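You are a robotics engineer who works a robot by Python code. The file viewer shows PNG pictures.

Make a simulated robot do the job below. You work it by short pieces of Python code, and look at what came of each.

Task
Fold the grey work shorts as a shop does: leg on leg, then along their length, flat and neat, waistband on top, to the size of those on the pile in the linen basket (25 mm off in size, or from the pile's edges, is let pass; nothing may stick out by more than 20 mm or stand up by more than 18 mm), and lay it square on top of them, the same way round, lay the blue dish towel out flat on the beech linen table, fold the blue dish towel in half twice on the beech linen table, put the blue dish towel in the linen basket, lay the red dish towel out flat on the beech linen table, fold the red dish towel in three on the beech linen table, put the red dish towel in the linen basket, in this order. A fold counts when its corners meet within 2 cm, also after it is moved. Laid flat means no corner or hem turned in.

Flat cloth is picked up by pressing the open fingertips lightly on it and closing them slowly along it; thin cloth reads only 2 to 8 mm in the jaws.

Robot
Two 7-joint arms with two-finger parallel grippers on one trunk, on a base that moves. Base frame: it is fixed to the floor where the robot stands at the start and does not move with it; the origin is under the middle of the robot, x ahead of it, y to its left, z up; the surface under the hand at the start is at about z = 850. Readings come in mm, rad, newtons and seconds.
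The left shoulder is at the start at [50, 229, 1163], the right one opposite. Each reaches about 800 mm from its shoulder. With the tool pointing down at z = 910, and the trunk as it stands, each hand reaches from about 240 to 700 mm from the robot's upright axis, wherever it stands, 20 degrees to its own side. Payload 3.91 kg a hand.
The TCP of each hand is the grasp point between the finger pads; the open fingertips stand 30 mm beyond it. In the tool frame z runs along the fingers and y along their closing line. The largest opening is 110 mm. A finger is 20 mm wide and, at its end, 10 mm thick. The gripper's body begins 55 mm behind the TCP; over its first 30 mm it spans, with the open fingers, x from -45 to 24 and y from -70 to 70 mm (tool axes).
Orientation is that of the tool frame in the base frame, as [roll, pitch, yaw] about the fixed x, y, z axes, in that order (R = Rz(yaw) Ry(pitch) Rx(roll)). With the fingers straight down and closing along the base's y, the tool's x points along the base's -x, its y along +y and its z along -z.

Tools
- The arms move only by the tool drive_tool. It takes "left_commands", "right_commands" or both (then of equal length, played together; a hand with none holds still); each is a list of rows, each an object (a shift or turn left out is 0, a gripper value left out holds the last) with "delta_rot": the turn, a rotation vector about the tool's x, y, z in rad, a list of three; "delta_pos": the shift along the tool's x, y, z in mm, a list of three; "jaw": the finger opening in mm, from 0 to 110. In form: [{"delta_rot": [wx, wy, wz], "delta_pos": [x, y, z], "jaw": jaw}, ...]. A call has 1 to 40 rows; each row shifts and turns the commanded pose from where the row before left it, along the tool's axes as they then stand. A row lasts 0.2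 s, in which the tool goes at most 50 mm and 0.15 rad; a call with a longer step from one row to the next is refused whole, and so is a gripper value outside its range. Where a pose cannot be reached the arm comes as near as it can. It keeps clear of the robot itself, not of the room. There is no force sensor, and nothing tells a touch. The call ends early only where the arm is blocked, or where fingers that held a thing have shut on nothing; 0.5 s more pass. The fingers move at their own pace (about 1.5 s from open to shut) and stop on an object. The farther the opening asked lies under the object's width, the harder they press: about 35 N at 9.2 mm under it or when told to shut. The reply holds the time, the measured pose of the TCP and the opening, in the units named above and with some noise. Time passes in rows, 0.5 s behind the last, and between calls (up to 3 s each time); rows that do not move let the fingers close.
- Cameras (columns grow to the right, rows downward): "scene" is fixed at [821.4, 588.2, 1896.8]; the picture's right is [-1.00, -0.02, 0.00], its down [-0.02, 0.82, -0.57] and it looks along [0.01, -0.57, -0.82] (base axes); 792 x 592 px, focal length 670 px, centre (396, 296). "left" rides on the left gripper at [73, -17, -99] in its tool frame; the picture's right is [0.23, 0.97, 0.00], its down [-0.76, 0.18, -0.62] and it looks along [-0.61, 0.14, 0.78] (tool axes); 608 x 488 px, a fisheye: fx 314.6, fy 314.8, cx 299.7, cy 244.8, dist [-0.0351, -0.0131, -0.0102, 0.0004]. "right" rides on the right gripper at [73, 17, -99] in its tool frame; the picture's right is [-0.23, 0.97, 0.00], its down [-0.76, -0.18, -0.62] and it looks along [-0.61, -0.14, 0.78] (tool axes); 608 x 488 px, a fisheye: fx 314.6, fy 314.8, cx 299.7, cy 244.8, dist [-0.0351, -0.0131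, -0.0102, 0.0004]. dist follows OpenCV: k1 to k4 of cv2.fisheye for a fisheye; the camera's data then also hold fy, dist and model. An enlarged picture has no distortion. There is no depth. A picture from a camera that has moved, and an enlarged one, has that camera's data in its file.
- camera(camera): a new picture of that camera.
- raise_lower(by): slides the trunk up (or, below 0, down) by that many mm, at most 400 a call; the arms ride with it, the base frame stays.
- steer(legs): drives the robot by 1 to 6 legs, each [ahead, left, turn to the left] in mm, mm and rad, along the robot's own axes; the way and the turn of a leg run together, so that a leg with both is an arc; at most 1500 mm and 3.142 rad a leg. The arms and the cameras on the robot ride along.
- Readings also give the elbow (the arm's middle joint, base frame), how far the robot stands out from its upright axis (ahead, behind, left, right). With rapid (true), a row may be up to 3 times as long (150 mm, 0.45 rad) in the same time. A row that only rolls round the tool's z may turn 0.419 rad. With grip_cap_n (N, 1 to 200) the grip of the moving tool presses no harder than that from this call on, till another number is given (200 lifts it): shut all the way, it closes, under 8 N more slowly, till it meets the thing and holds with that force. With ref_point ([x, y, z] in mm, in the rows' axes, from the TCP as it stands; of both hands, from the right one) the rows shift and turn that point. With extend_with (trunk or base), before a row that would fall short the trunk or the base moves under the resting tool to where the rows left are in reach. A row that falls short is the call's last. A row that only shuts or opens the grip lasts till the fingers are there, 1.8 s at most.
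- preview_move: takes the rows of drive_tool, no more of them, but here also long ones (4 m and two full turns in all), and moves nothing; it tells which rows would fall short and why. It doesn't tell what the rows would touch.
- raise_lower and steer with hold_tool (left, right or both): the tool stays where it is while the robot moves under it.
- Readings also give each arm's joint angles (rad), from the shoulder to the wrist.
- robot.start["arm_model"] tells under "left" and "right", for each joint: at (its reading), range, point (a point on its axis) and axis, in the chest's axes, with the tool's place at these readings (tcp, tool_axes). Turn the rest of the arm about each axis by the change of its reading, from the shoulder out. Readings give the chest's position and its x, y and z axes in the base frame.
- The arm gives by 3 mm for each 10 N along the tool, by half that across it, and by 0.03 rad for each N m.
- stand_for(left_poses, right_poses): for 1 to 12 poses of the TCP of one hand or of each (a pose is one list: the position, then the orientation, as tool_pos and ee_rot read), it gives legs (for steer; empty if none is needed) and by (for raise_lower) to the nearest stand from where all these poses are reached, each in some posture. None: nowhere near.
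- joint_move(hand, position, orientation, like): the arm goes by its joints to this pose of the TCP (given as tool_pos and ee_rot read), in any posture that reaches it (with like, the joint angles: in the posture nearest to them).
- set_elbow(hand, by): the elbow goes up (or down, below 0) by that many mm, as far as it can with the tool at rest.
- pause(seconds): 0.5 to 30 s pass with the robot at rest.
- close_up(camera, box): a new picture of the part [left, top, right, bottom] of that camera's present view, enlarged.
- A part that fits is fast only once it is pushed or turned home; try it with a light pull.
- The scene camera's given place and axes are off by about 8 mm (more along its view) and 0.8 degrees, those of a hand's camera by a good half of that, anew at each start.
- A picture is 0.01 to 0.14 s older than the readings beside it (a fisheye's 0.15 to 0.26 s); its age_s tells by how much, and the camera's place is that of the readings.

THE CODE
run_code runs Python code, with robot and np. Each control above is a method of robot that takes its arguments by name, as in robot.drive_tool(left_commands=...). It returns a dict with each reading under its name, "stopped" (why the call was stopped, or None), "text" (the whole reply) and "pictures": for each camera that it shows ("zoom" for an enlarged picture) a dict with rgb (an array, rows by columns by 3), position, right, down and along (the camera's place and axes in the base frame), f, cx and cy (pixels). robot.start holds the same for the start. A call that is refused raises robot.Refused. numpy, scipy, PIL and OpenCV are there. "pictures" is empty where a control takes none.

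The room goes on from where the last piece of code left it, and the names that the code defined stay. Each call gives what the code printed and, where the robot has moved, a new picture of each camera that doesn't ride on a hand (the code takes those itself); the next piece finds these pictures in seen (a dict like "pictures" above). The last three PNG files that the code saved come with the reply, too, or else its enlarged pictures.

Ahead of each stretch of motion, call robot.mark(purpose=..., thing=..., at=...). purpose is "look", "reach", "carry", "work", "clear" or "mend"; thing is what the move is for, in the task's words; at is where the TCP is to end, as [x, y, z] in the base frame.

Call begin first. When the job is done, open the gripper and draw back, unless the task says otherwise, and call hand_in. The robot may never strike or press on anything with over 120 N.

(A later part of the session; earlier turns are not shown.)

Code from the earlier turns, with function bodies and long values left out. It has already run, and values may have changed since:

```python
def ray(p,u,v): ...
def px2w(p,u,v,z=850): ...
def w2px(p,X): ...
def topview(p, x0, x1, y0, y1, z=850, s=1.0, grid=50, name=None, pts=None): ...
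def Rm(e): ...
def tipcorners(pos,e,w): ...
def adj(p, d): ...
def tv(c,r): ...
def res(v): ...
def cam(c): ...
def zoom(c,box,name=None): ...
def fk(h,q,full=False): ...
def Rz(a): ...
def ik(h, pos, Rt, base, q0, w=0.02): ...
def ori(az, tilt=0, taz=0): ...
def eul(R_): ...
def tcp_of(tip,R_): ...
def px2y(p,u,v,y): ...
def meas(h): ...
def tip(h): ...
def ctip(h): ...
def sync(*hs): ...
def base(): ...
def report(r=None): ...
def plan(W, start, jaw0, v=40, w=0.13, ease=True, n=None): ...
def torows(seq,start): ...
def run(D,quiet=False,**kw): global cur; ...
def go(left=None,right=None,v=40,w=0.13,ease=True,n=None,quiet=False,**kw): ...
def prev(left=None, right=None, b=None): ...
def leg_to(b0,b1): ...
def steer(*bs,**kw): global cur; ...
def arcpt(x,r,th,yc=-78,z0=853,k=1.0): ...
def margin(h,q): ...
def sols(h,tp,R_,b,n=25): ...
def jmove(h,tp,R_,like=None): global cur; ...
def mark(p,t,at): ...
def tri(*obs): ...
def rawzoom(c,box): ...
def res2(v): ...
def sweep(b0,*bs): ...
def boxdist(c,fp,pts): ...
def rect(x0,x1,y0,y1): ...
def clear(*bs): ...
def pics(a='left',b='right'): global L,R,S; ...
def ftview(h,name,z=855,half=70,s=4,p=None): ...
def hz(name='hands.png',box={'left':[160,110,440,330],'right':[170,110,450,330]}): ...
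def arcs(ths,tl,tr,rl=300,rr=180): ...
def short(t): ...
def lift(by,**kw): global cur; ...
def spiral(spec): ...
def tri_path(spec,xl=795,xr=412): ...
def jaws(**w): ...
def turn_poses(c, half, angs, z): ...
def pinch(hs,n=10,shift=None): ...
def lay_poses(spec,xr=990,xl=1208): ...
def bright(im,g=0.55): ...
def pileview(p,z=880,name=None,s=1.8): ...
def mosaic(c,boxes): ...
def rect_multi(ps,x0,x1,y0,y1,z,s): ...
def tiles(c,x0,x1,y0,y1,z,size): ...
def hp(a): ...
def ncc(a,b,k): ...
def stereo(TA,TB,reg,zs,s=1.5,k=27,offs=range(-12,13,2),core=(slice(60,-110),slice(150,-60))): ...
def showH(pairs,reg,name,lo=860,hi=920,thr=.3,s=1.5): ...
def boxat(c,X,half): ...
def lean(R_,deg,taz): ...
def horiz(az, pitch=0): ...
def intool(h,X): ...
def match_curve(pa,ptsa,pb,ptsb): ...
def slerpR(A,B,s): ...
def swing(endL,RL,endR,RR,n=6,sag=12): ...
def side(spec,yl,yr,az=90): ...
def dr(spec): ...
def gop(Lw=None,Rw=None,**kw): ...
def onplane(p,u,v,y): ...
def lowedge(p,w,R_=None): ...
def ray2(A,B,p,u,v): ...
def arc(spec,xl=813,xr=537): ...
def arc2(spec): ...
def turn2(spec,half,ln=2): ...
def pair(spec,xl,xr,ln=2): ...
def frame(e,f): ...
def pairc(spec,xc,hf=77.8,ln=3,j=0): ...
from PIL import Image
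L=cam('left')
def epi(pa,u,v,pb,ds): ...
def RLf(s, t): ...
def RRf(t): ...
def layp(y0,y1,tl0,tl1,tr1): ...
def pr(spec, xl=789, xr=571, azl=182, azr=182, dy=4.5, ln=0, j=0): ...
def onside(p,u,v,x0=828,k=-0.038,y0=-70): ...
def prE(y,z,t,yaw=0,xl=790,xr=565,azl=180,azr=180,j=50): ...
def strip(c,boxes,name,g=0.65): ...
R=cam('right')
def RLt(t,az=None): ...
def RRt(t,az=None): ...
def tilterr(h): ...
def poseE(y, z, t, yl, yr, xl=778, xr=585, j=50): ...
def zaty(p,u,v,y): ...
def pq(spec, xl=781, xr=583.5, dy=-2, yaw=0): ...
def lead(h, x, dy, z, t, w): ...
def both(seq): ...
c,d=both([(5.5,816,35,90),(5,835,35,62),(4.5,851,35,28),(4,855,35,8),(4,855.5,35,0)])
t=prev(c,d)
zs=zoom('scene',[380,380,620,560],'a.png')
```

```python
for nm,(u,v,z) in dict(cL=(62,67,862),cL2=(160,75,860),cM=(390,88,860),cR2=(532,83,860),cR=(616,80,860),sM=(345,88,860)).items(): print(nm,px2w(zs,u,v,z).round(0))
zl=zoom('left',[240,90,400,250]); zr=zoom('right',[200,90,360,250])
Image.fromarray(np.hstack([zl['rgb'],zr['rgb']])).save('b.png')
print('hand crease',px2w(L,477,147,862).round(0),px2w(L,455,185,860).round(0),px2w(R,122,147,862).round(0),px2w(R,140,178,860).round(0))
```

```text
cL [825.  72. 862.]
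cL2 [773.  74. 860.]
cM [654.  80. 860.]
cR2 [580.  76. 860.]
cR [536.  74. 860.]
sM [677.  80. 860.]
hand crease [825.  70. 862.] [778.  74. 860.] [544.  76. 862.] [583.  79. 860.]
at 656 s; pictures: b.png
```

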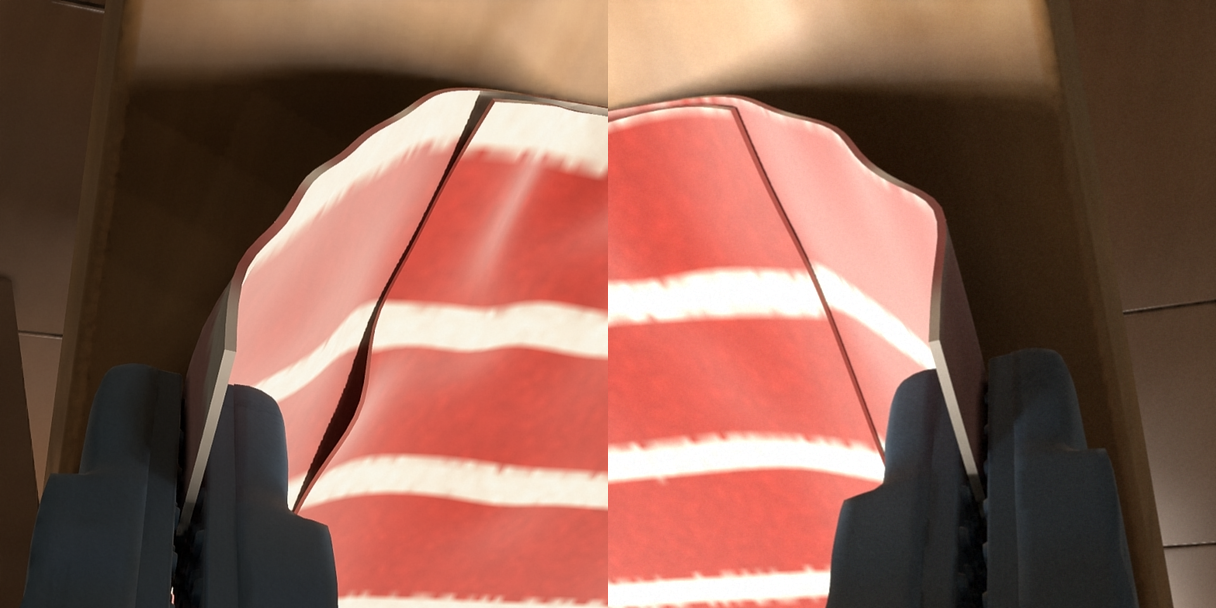

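```python
def injaw(h,p,u,v,yoff=0):
    R_=meas(h)[1]; o=np.array(p['position']); d=ray(p,u,v); n=R_[:,1]; t=((tip(h)+n*yoff-o)@n)/(d@n); return intool(h,o+d*t)
def atx(h,p,u,v,xo):
    R_=meas(h)[1]; o=np.array(p['position']); d=ray(p,u,v); n=R_[:,0]; t=((tip(h)+n*xo-o)@n)/(d@n); return intool(h,o+d*t)
print('L hem at finger side',atx('left',zl,190,530,10),'corner',[atx('left',zl,230,351,x) for x in (26,30,34)])
print('R hem at finger side',atx('right',zr,372,495,10),'corner',[atx('right',zr,327,342,x) for x in (26,30,34)])
```

```text
L hem at finger side [ 10.   -0.  -34.6] corner [array([ 26. ,   0.7, -25. ]), array([ 30. ,  -0.3, -33.6]), array([ 34. ,  -1.3, -42.1])]
R hem at finger side [ 10.    0.2 -33.6] corner [array([ 26. ,  -1. , -27.8]), array([ 30. ,   0.4, -36.7]), array([ 34. ,   1.9, -45.6])]
at 656 s; pictures: none, as the robot has not moved
```

```python
def pq2(spec,xl,xr,dy,ln):
    Lw=[];Rw=[]
    for q in spec:
        y,z,t=q[:3]; j=q[3] if len(q)>3 else 0
        Lw.append(([xl,y+dy/2,z],lean(lean(ori(180),ln,180),t,-90),j)); Rw.append(([xr,y-dy/2,z],lean(lean(ori(0),ln,0),t,-90),j))
    return Lw,Rw
for tb in (-30,-26,-22,-18):
    sp=[(232,958,-4),(190,938,tb*.7),(150,906,tb),(126,882,tb),(117,869,tb)]
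    Lw,Rw=pq2(sp,798.5,566.5,-4.5,4)
    t=prev(Lw,Rw); print(tb,short(t))
    if 'every row' in t: break
mark('work','red dish towel',[798,104,896])
if 'every row' in t: go(Lw,Rw,v=18,w=0.11)
pics()
zs=zoom('scene',[380,370,620,550],'a.png')
```

```text
-30 left hand would fall short: row 4, 5 (row 4: the arm is stretched; short by 20.0 mm and 0.0 rad | right hand would fall short: row 4, 5 (row 4: the arm is stretched; short by 26.0 mm and 0.0 rad
-26 left hand would fall short: row 5 (row 5: joint 4 at its end (1 is at the shoulder); short by 18.0 mm and 0.0 rad | right hand would fall short: row 4, 5 (row 4: the arm is stretched; short by 7.0 mm and 0.0 rad
-22 every row is in reach
left tip [797.6 113.9 868.9] err [-0.9 -0.9 -0.1] rot 0.3 w 1.8 q [1.401, 0.024, -1.445, 0.311, -1.555, 1.787, 1.887]
right tip [566.  120.7 868.8] err [-0.5  1.5 -0.2] rot 0.2 w 2.1 q [1.417, -0.176, -1.47, 0.037, -1.555, 1.782, 1.796]
base [ 667.2  680.9  -90.5 1162.8] t 659.5 stopped None
at 660 s; pictures: scene, hands.png, a.png
```

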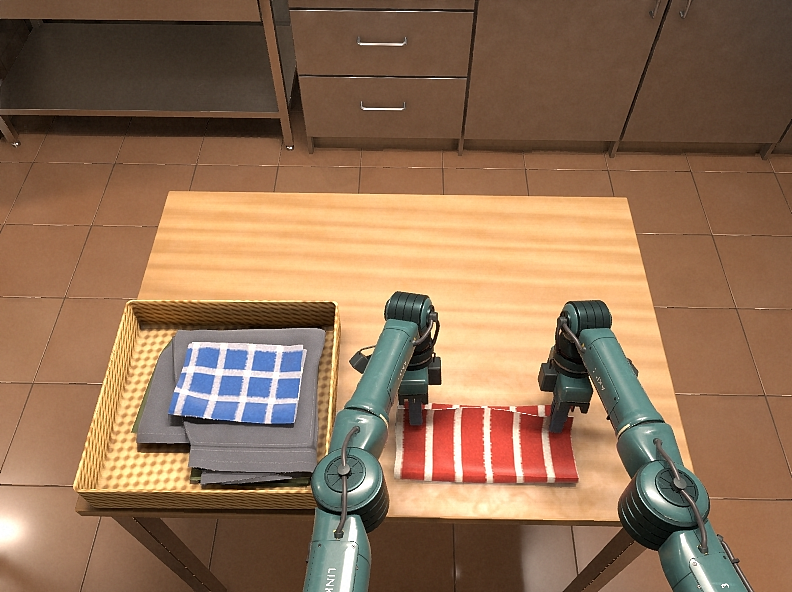

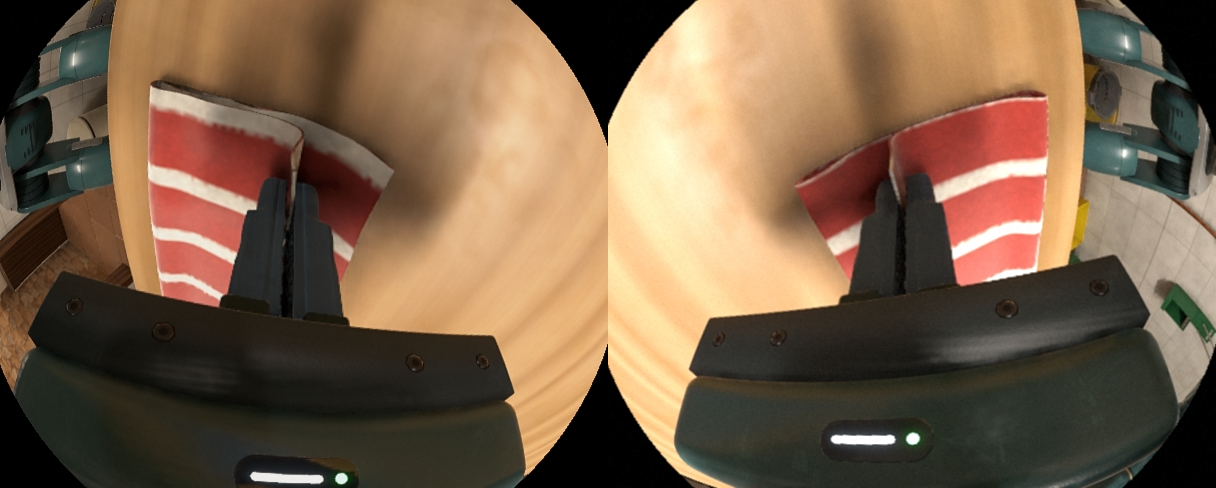

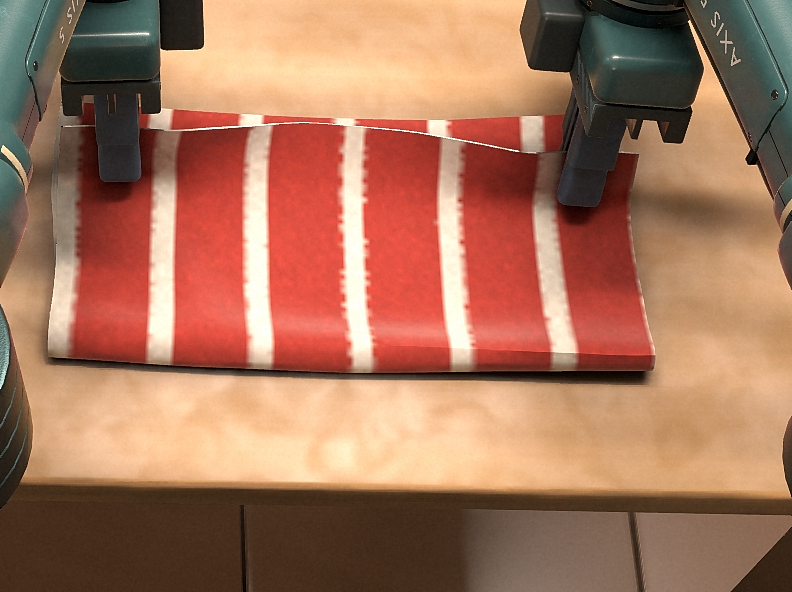

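```python
for nm,(u,v,z) in dict(wL=(48,357,860),wM=(360,372,860),wR=(655,368,860),cL=(160,109,860),cM=(440,121,860),cR=(532,116,860),fL=(120,182,866),fR=(578,207,866),hemL=(62,126,897),hemR=(637,155,897)).items(): print(nm,px2w(zs,u,v,z).round(0))
Image.fromarray(np.hstack([np.clip((zoom(c,b)['rgb']/255.)**0.7*255,0,255).astype(np.uint8) for c,b in (('left',[140,50,250,140]),('right',[345,60,455,150]))])).save('a.png')
```

```text
wL [830. 209. 860.]
wM [678. 214. 860.]
wR [535. 210. 860.]
cL [773.  75. 860.]
cM [628.  80. 860.]
cR [580.  76. 860.]
fL [794. 119. 866.]
fR [563. 129. 866.]
hemL [824. 103. 897.]
hemR [538. 115. 897.]
at 660 s; pictures: a.png
```

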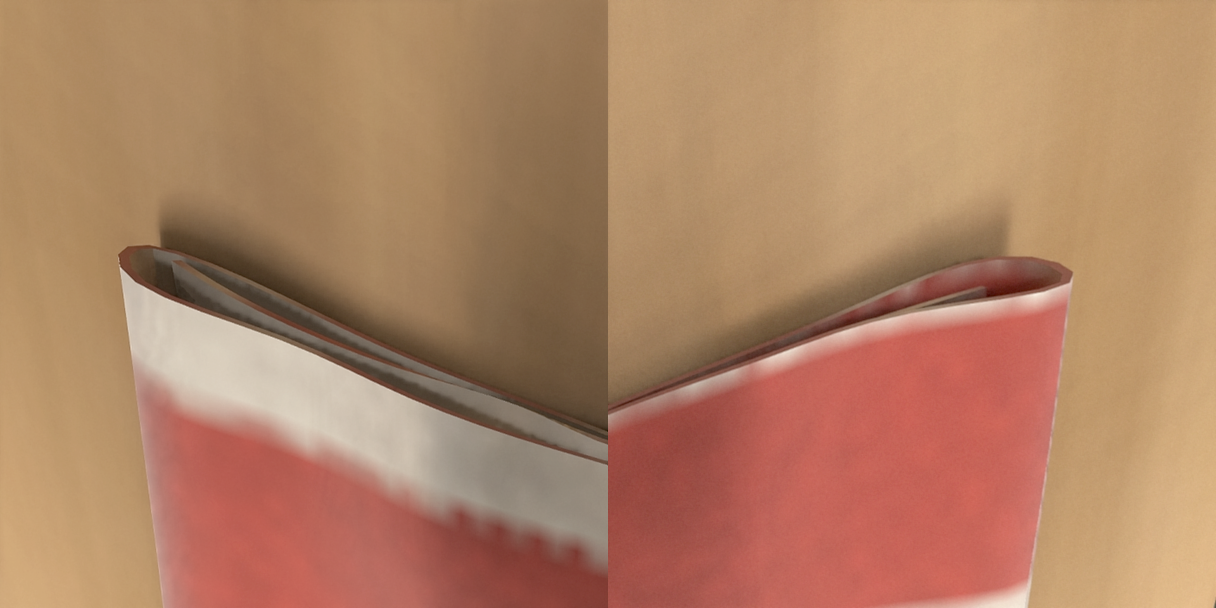

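```python
mark('clear','red dish towel',[788,85,950])
Lw,Rw=pq2([(108,876,-17,30),(96,893,-12,33),(86,922,-7,36)],796,569,-4.5,2)
t=prev(Lw,Rw); print(short(t))
if 'every row' in t:
    jaws(left=30,right=30); go(Lw,Rw,v=16)
    robot.pause(seconds=2.0)
pics()
zs=zoom('scene',[380,370,620,550],'a.png')
```

```text
every row is in reach
left tip [795.7  83.3 922.7] err [-0.3 -0.4  0.7] rot 0.2 w 35.9 q [1.484, 0.227, -1.442, 0.773, -1.614, 1.669, 2.129]
right tip [568.8  87.8 921.7] err [-0.2 -0.5 -0.3] rot 0.2 w 36.1 q [1.484, 0.124, -1.435, 0.709, -1.627, 1.672, 2.152]
base [ 667.2  680.9  -90.5 1163.3] t 662.2 stopped None
at 664 s; pictures: scene, hands.png, a.png
```

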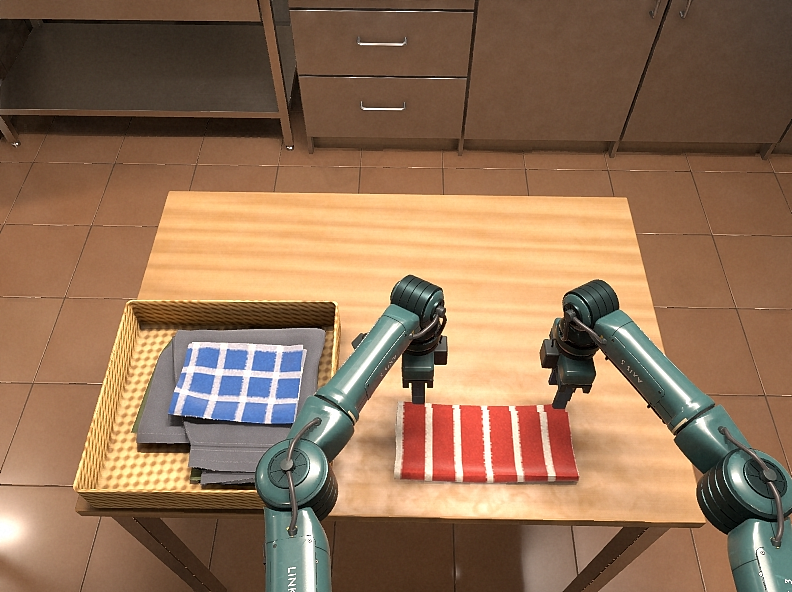

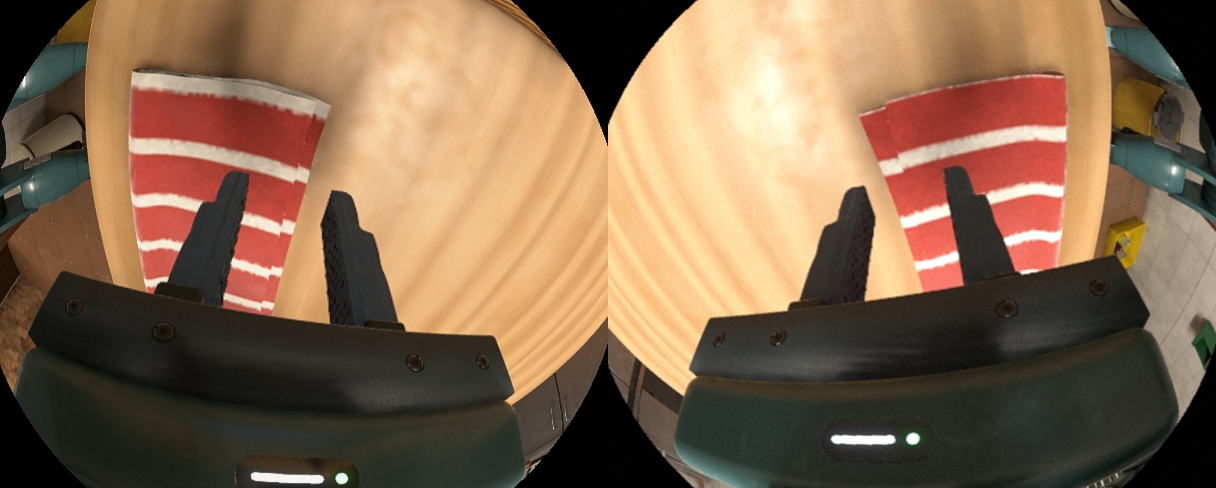

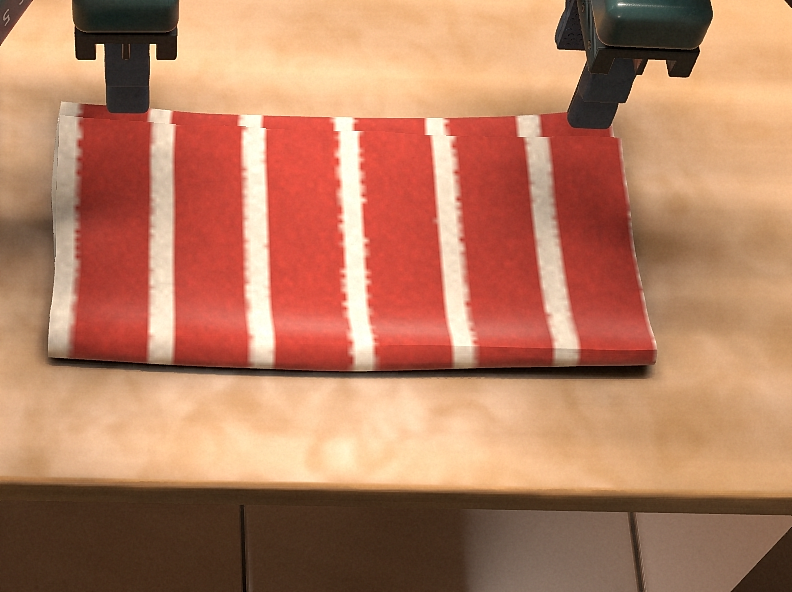

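```python
def gam(z,g=0.7): return np.clip((z['rgb']/255.)**g*255,0,255).astype(np.uint8)
Z=[zoom('left',[280,70,350,140]),zoom('right',[235,80,305,150]),zoom('left',[120,45,190,115]),zoom('right',[400,45,470,115])]
Image.fromarray(np.hstack([gam(z) for z in Z[:2]])).save('a.png'); Image.fromarray(np.hstack([gam(z) for z in Z[2:]])).save('b.png')
for nm,(u,v,z) in dict(cL=(62,102,862),hemL=(58,116,864),cR=(612,113,860),hemR=(620,138,862),wL=(48,357,860),wR=(657,363,860)).items(): print(nm,px2w(zs,u,v,z).round(0))
print(px2w(L,330,106,862).round(0),px2w(L,308,165,860).round(0),px2w(R,252,118,860).round(0),px2w(R,272,162,860).round(0),'wrap',px2w(L,131,140,860).round(0),px2w(R,459,130,860).round(0))
```

```text
cL [825.  73. 862.]
hemL [827.  82. 864.]
cR [538.  74. 860.]
hemR [536.  89. 862.]
wL [830. 209. 860.]
wR [533. 207. 860.]
[828.  74. 862.] [786.  78. 860.] [543.  71. 860.] [576.  74. 860.] wrap [778. 209. 860.] [582. 213. 860.]
at 664 s; pictures: a.png, b.png
```

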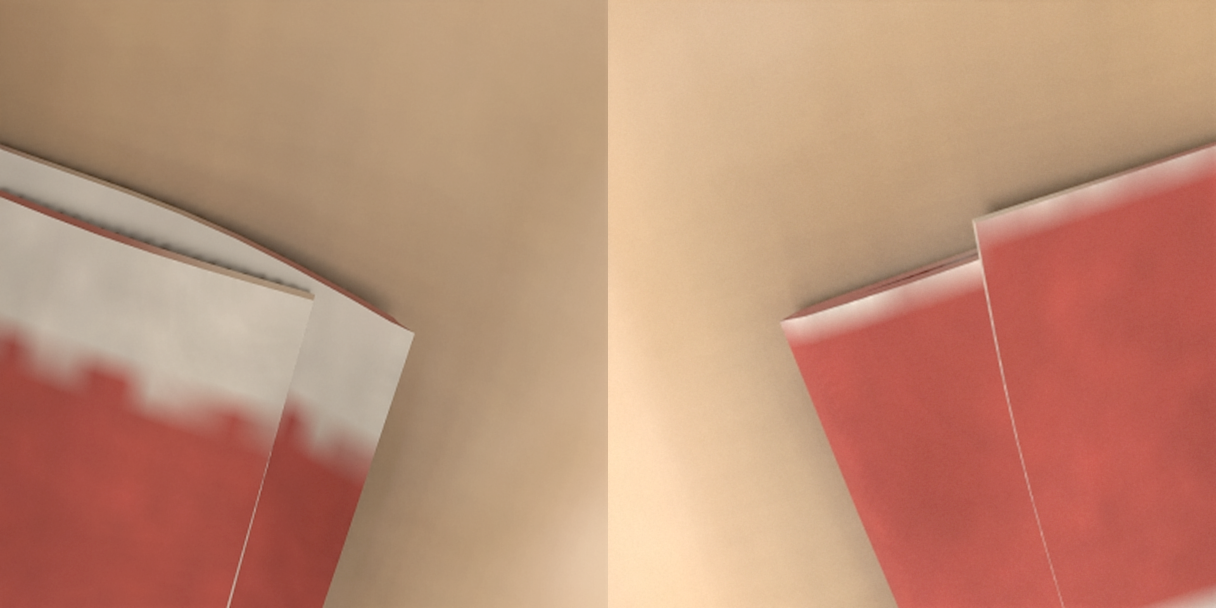

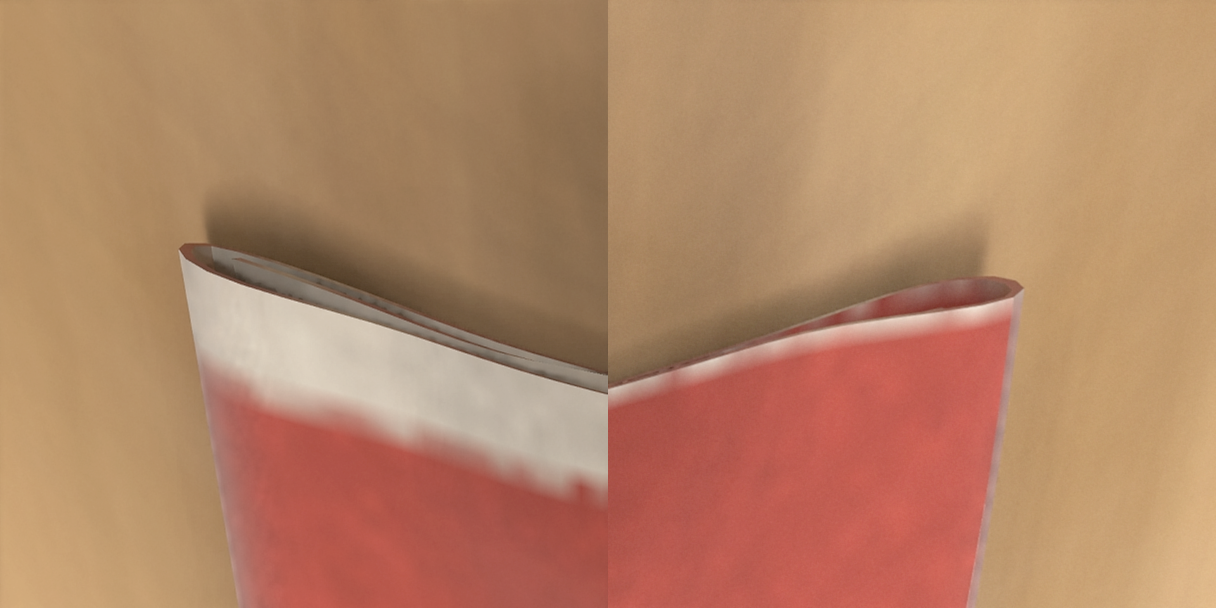

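```python
mark('carry','red dish towel',[787,178,886])
def far(h,x,y,z,t=-7,w=36):
    # pose whose far finger's inner tip edge is at (x,y), its lowest edge at z
    R_=RLt(t,180) if h=='left' else RRt(t,0); s=np.sin(np.radians(-t))
    return (np.array([x,y+w/2,z+(w/2+10)*s]),R_,w)
Lw=[far('left',788,69,875),far('left',787,70,854),far('left',787,80,853.5),far('left',787,161,853.5)]
Rw=[far('right',577,66,875),far('right',578,66,854.5),far('right',578,76,853.5),far('right',578,158,853.5)]
ok=gop(Lw,Rw,v=16)
pics()
zs=zoom('scene',[380,400,620,580],'a.png')
```

```text
left tip [786.5 178.2 856.9] err [-0.5 -0.8  0. ] rot 0.1 w 35.9 q [1.34, 0.457, -1.494, 1.368, -1.67, 1.58, 2.487]
right tip [577.8 175.8 857.1] err [-0.2 -0.2  0.2] rot 0.1 w 35.6 q [1.342, 0.346, -1.491, 1.293, -1.682, 1.587, 2.505]
base [ 667.1  680.9  -90.5 1163.2] t 667.1 stopped None
at 667 s; pictures: scene, hands.png, a.png
```

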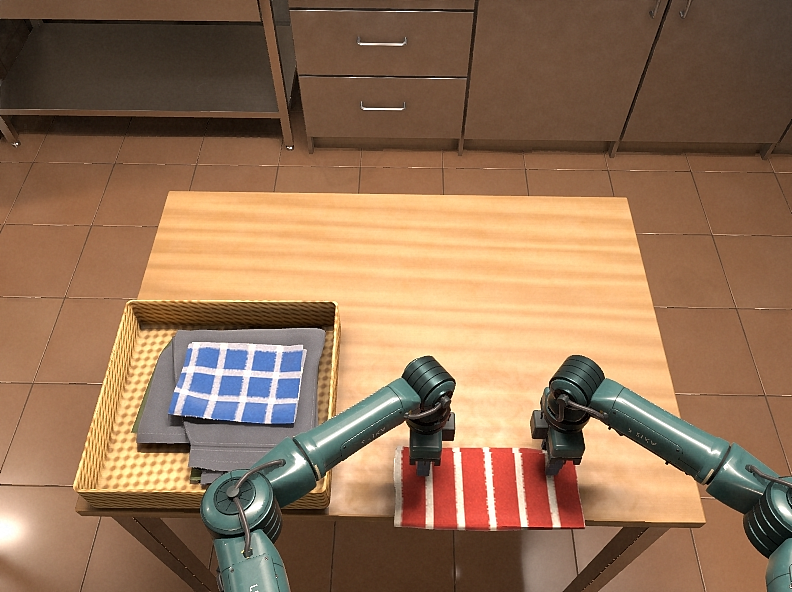

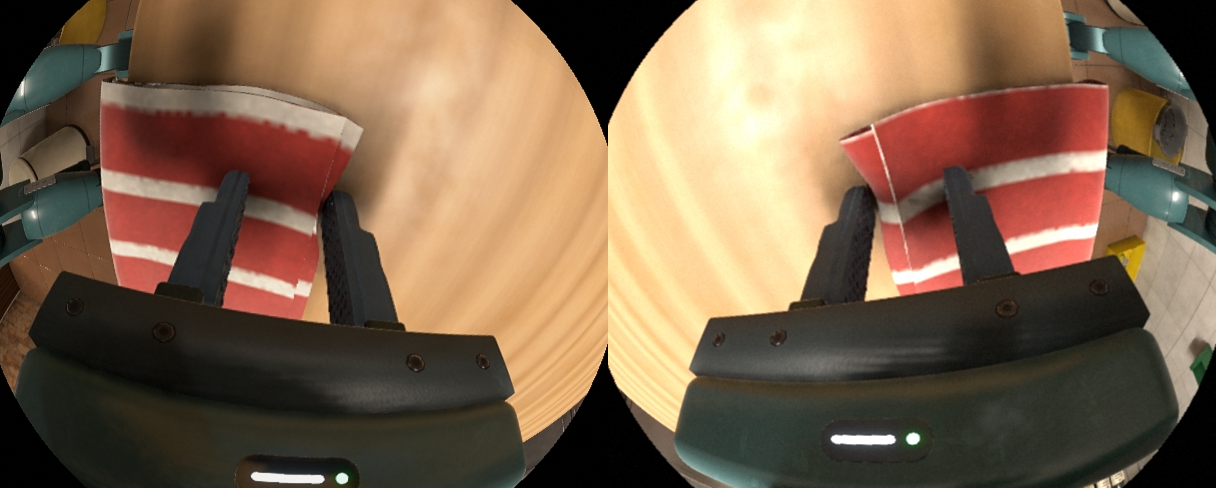

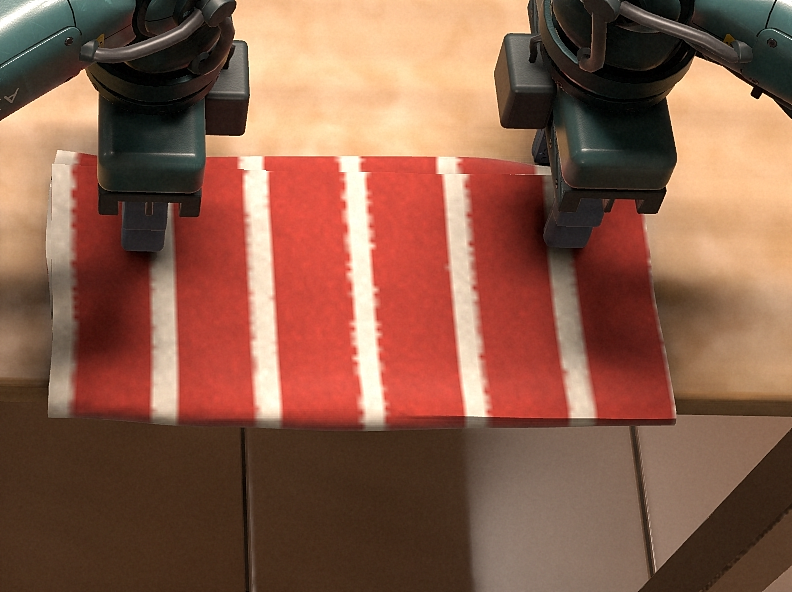

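```python
print('wL',tri((zs,49,417),(L,101,82)),'wR',tri((zs,676,421),(R,499,85)))
for nm,(u,v,z) in dict(eL=(30,379,850),eR=(700,400,850),wL=(165,423,856),wM=(370,430,856),wR=(585,426,856)).items(): print(nm,px2w(zs,u,v,z).round(0))
print('hand',px2w(L,101,135,858).round(0),px2w(L,133,50,850).round(0),px2w(R,499,130,858).round(0),px2w(R,461,60,850).round(0))
```

```text
wL (array([828.8, 283.6, 854.3]), array([0.9, 0.9])) wR (array([536.4, 283.7, 864.2]), array([0.1, 0.1]))
eL [837. 264. 850.]
eR [520. 270. 850.]
wL [774. 286. 856.]
wM [678. 288. 856.]
wR [577. 284. 856.]
hand [802. 280. 858.] [846. 267. 850.] [564. 289. 858.] [526. 270. 850.]
at 667 s; pictures: none, as the robot has not moved
```

```python
mark('reach','red dish towel',[795,288,880])
XH={'left':794.,'right':570.}
Lw=[far('left',787,169,853.5),far('left',787,165,868),([789,200,892],RLt(4,180),70)]
Rw=[far('right',578,167,853.5),far('right',578,163,868),([576,200,892],RRt(4,0),70)]
a,b=both([(34,878,22,92),(41,848,33,92),(30,817,35,92),(9,812,35,92)])
ok=gop(Lw+a,Rw+b,v=22,w=0.13)
pics()
zs=zoom('scene',[380,400,620,580],'a.png')
```

```text
left tip [793.9 236.8 838.4] err [-0.1 -1.  -0. ] rot 0.2 w 91.8 q [0.913, 0.73, -1.393, 2.171, -2.719, 1.508, 2.972]
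right tip [570.3 241.7 838.8] err [ 0.3 -0.6  0.4] rot 0.2 w 91.5 q [0.894, 0.607, -1.381, 2.135, -2.752, 1.574, 2.971]
base [ 667.2  681.   -90.5 1163.1] t 669.8 stopped None
at 670 s; pictures: scene, hands.png, a.png
```

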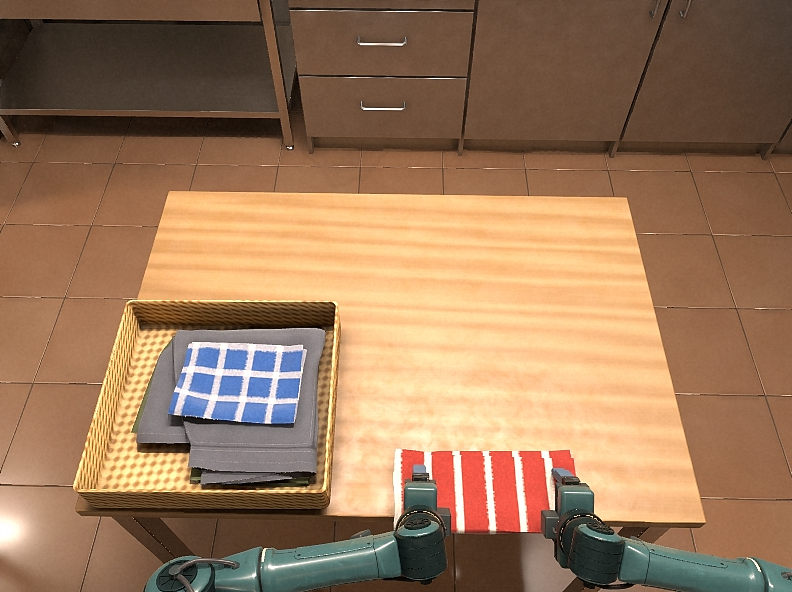

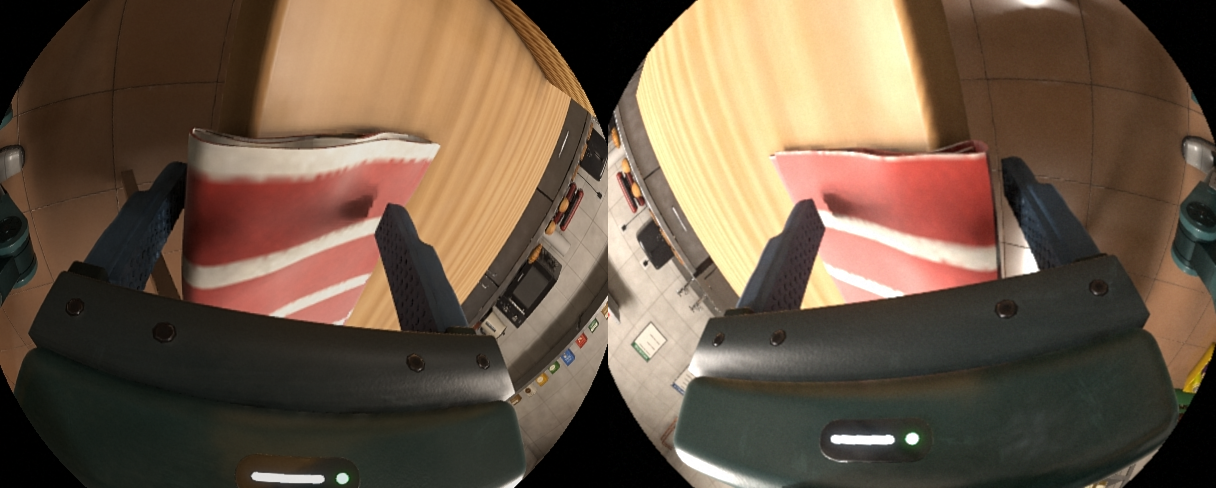

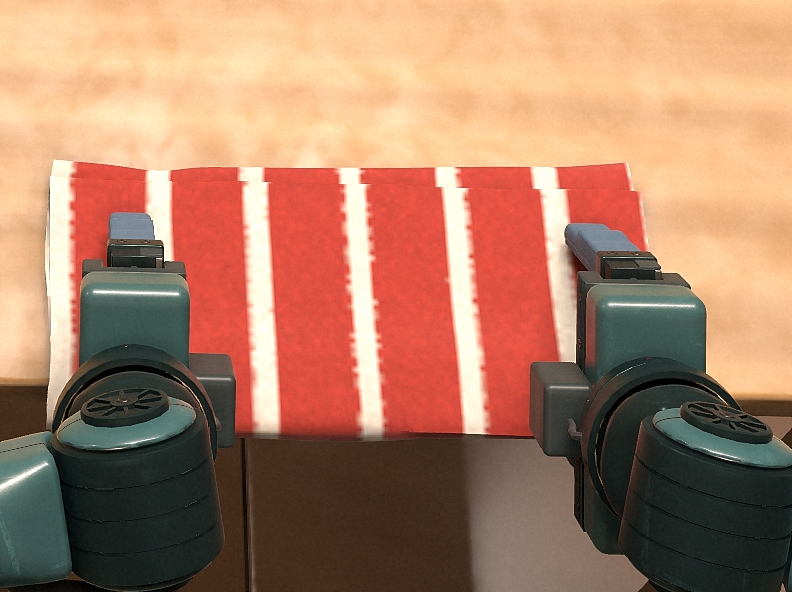

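```python
c,d=both([(5.5,816,35,92),(5,836,35,64),(4.5,853,35,32),(4,859,35,10),(4,860.5,35,0)])
t=prev(c,d); print(short(t))
if 'every row' in t:
    go(c,d,n=11,ease=False,quiet=True); jaws(left=0,right=0); report()
pics()
Image.fromarray(np.hstack([gam(zoom('left',[230,90,410,250])),gam(zoom('right',[180,90,360,250]))])).save('b.png')
```

```text
every row is in reach
left tip [794.1 269.7 861.1] err [ 0.1 -0.8  0.6] rot 0.3 w 3.9 q [0.902, 0.752, -1.375, 2.314, -2.717, 1.614, 3.009]
right tip [570.1 274.4 862.3] err [ 0.1 -0.6  1.8] rot 0.4 w 3.5 q [0.885, 0.614, -1.372, 2.274, -2.759, 1.7, 3.011]
base [ 667.2  681.   -90.5 1163.1] t 672.7 stopped None
at 673 s; pictures: scene, hands.png, b.png
```

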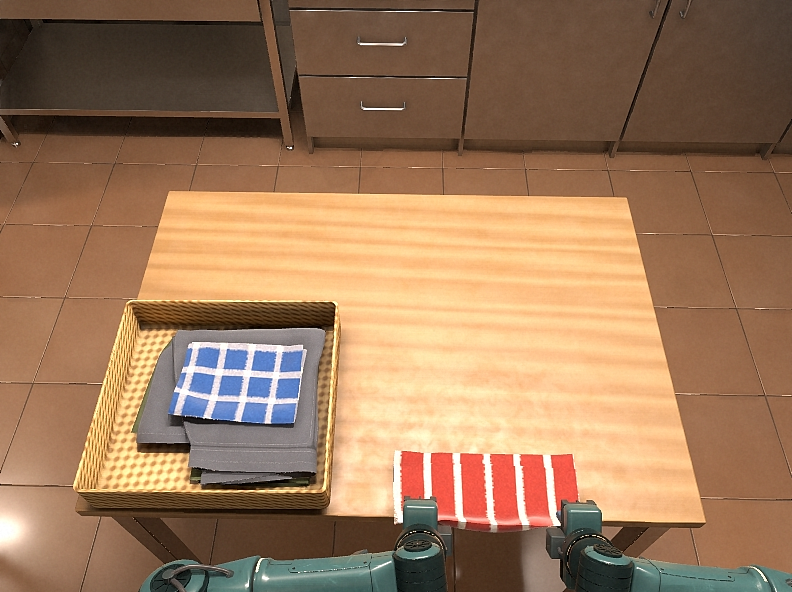

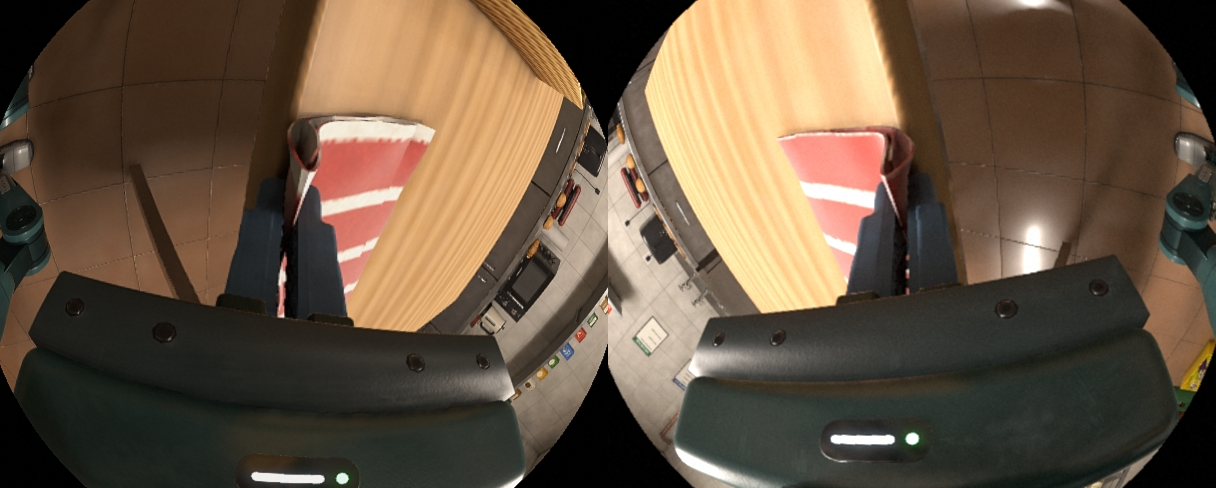

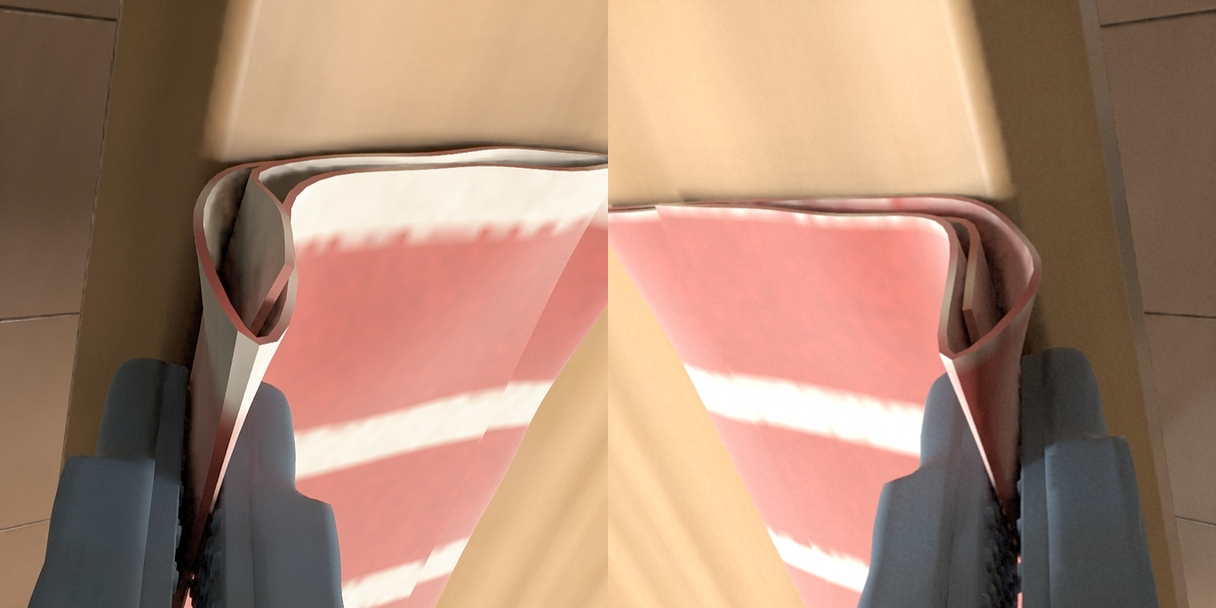

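```python
mark('carry','red dish towel',[794,185,1110])
ok=gop(*pq2([(255,895,32),(215,955,26),(190,1020,22),(178,1085,22)],794.5,569.5,-4.5,0),v=24)
pics()
zs=zoom('scene',[380,340,640,535],'a.png')
Image.fromarray(np.hstack([gam(zoom('left',[170,50,370,230])),gam(zoom('right',[230,50,430,230]))])).save('b.png')
print(clear((1101,605,-90.2)))
```

```text
left tip [ 794.   175.5 1084.9] err [-0.5 -0.3 -0.1] rot 0.4 w 3.9 q [1.569, 0.595, -1.162, 1.827, -1.836, 1.82, 2.709]
right tip [ 569.4  180.3 1085.1] err [-0.1  0.   0.1] rot 0.4 w 3.5 q [1.564, 0.478, -1.157, 1.789, -1.869, 1.857, 2.759]
base [ 667.2  680.8  -90.5 1164.8] t 675.6 stopped None
[146, 226, 79]
at 676 s; pictures: scene, hands.png, a.png, b.png
```

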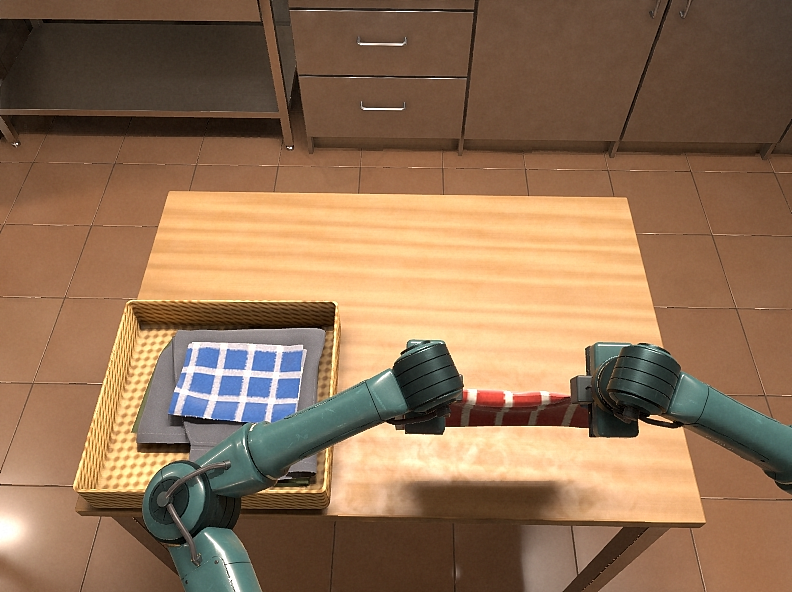

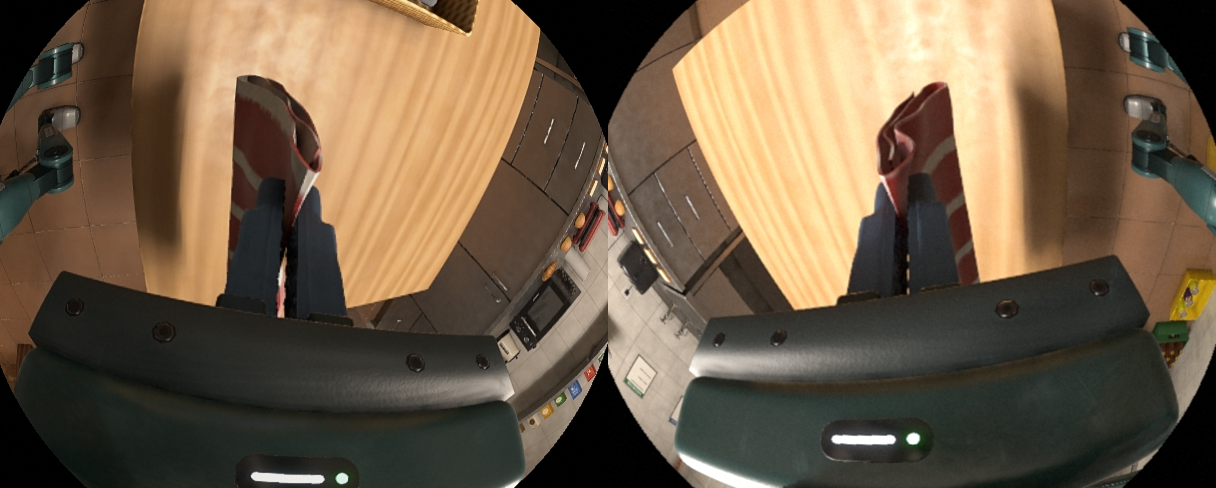

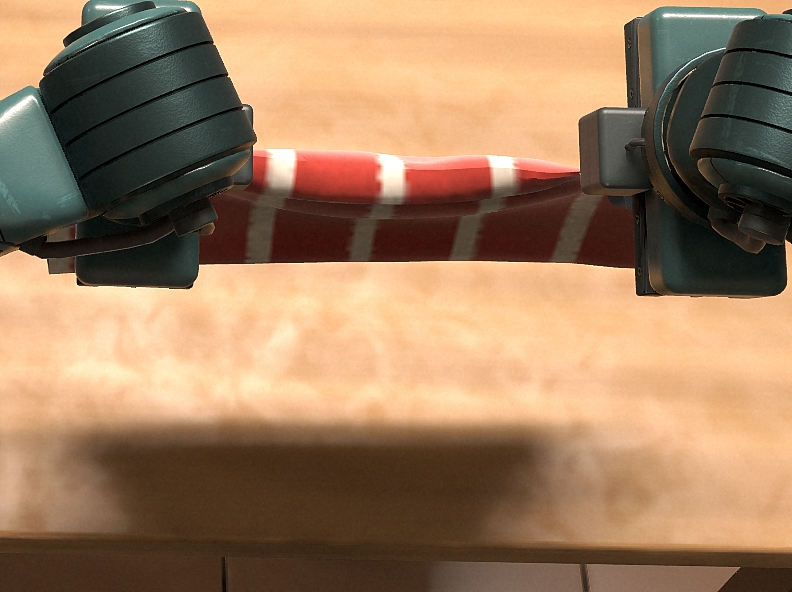

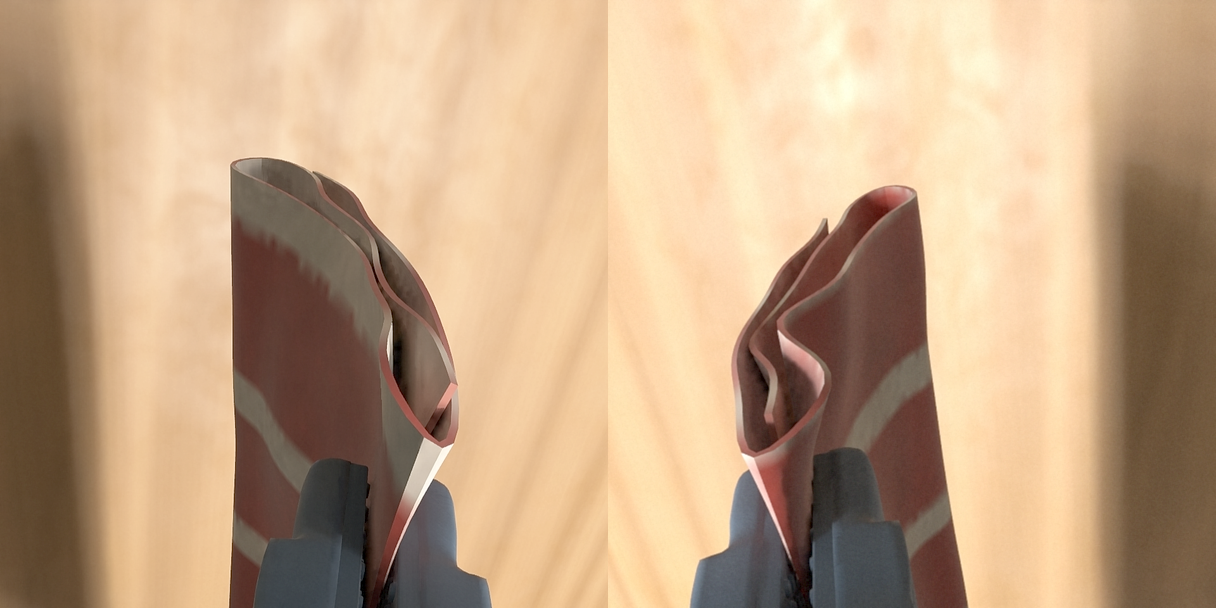

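```python
mark('carry','red dish towel',[1228,110,1112])
steer((1101,605,-90.5))
pics()
zs=zoom('scene',[70,260,370,500],'a.png')
Image.fromarray(np.hstack([gam(zoom('left',[150,30,370,230])),gam(zoom('right',[230,30,450,230]))])).save('b.png')
```

```text
left tip [1233.5  103.6 1085.1] err [0. 0. 0.] rot 0.0 w 3.9 q [1.567, 0.595, -1.162, 1.827, -1.838, 1.82, 2.709]
right tip [1009.2  107.1 1085.5] err [0. 0. 0.] rot 0.0 w 3.5 q [1.562, 0.478, -1.155, 1.789, -1.871, 1.857, 2.759]
base [1103.6  608.1  -90.1 1164.7] t 680.5 stopped None
[520.0, 300.0, 460.0, 420.0]
at 681 s; pictures: scene, hands.png, a.png, b.png
```

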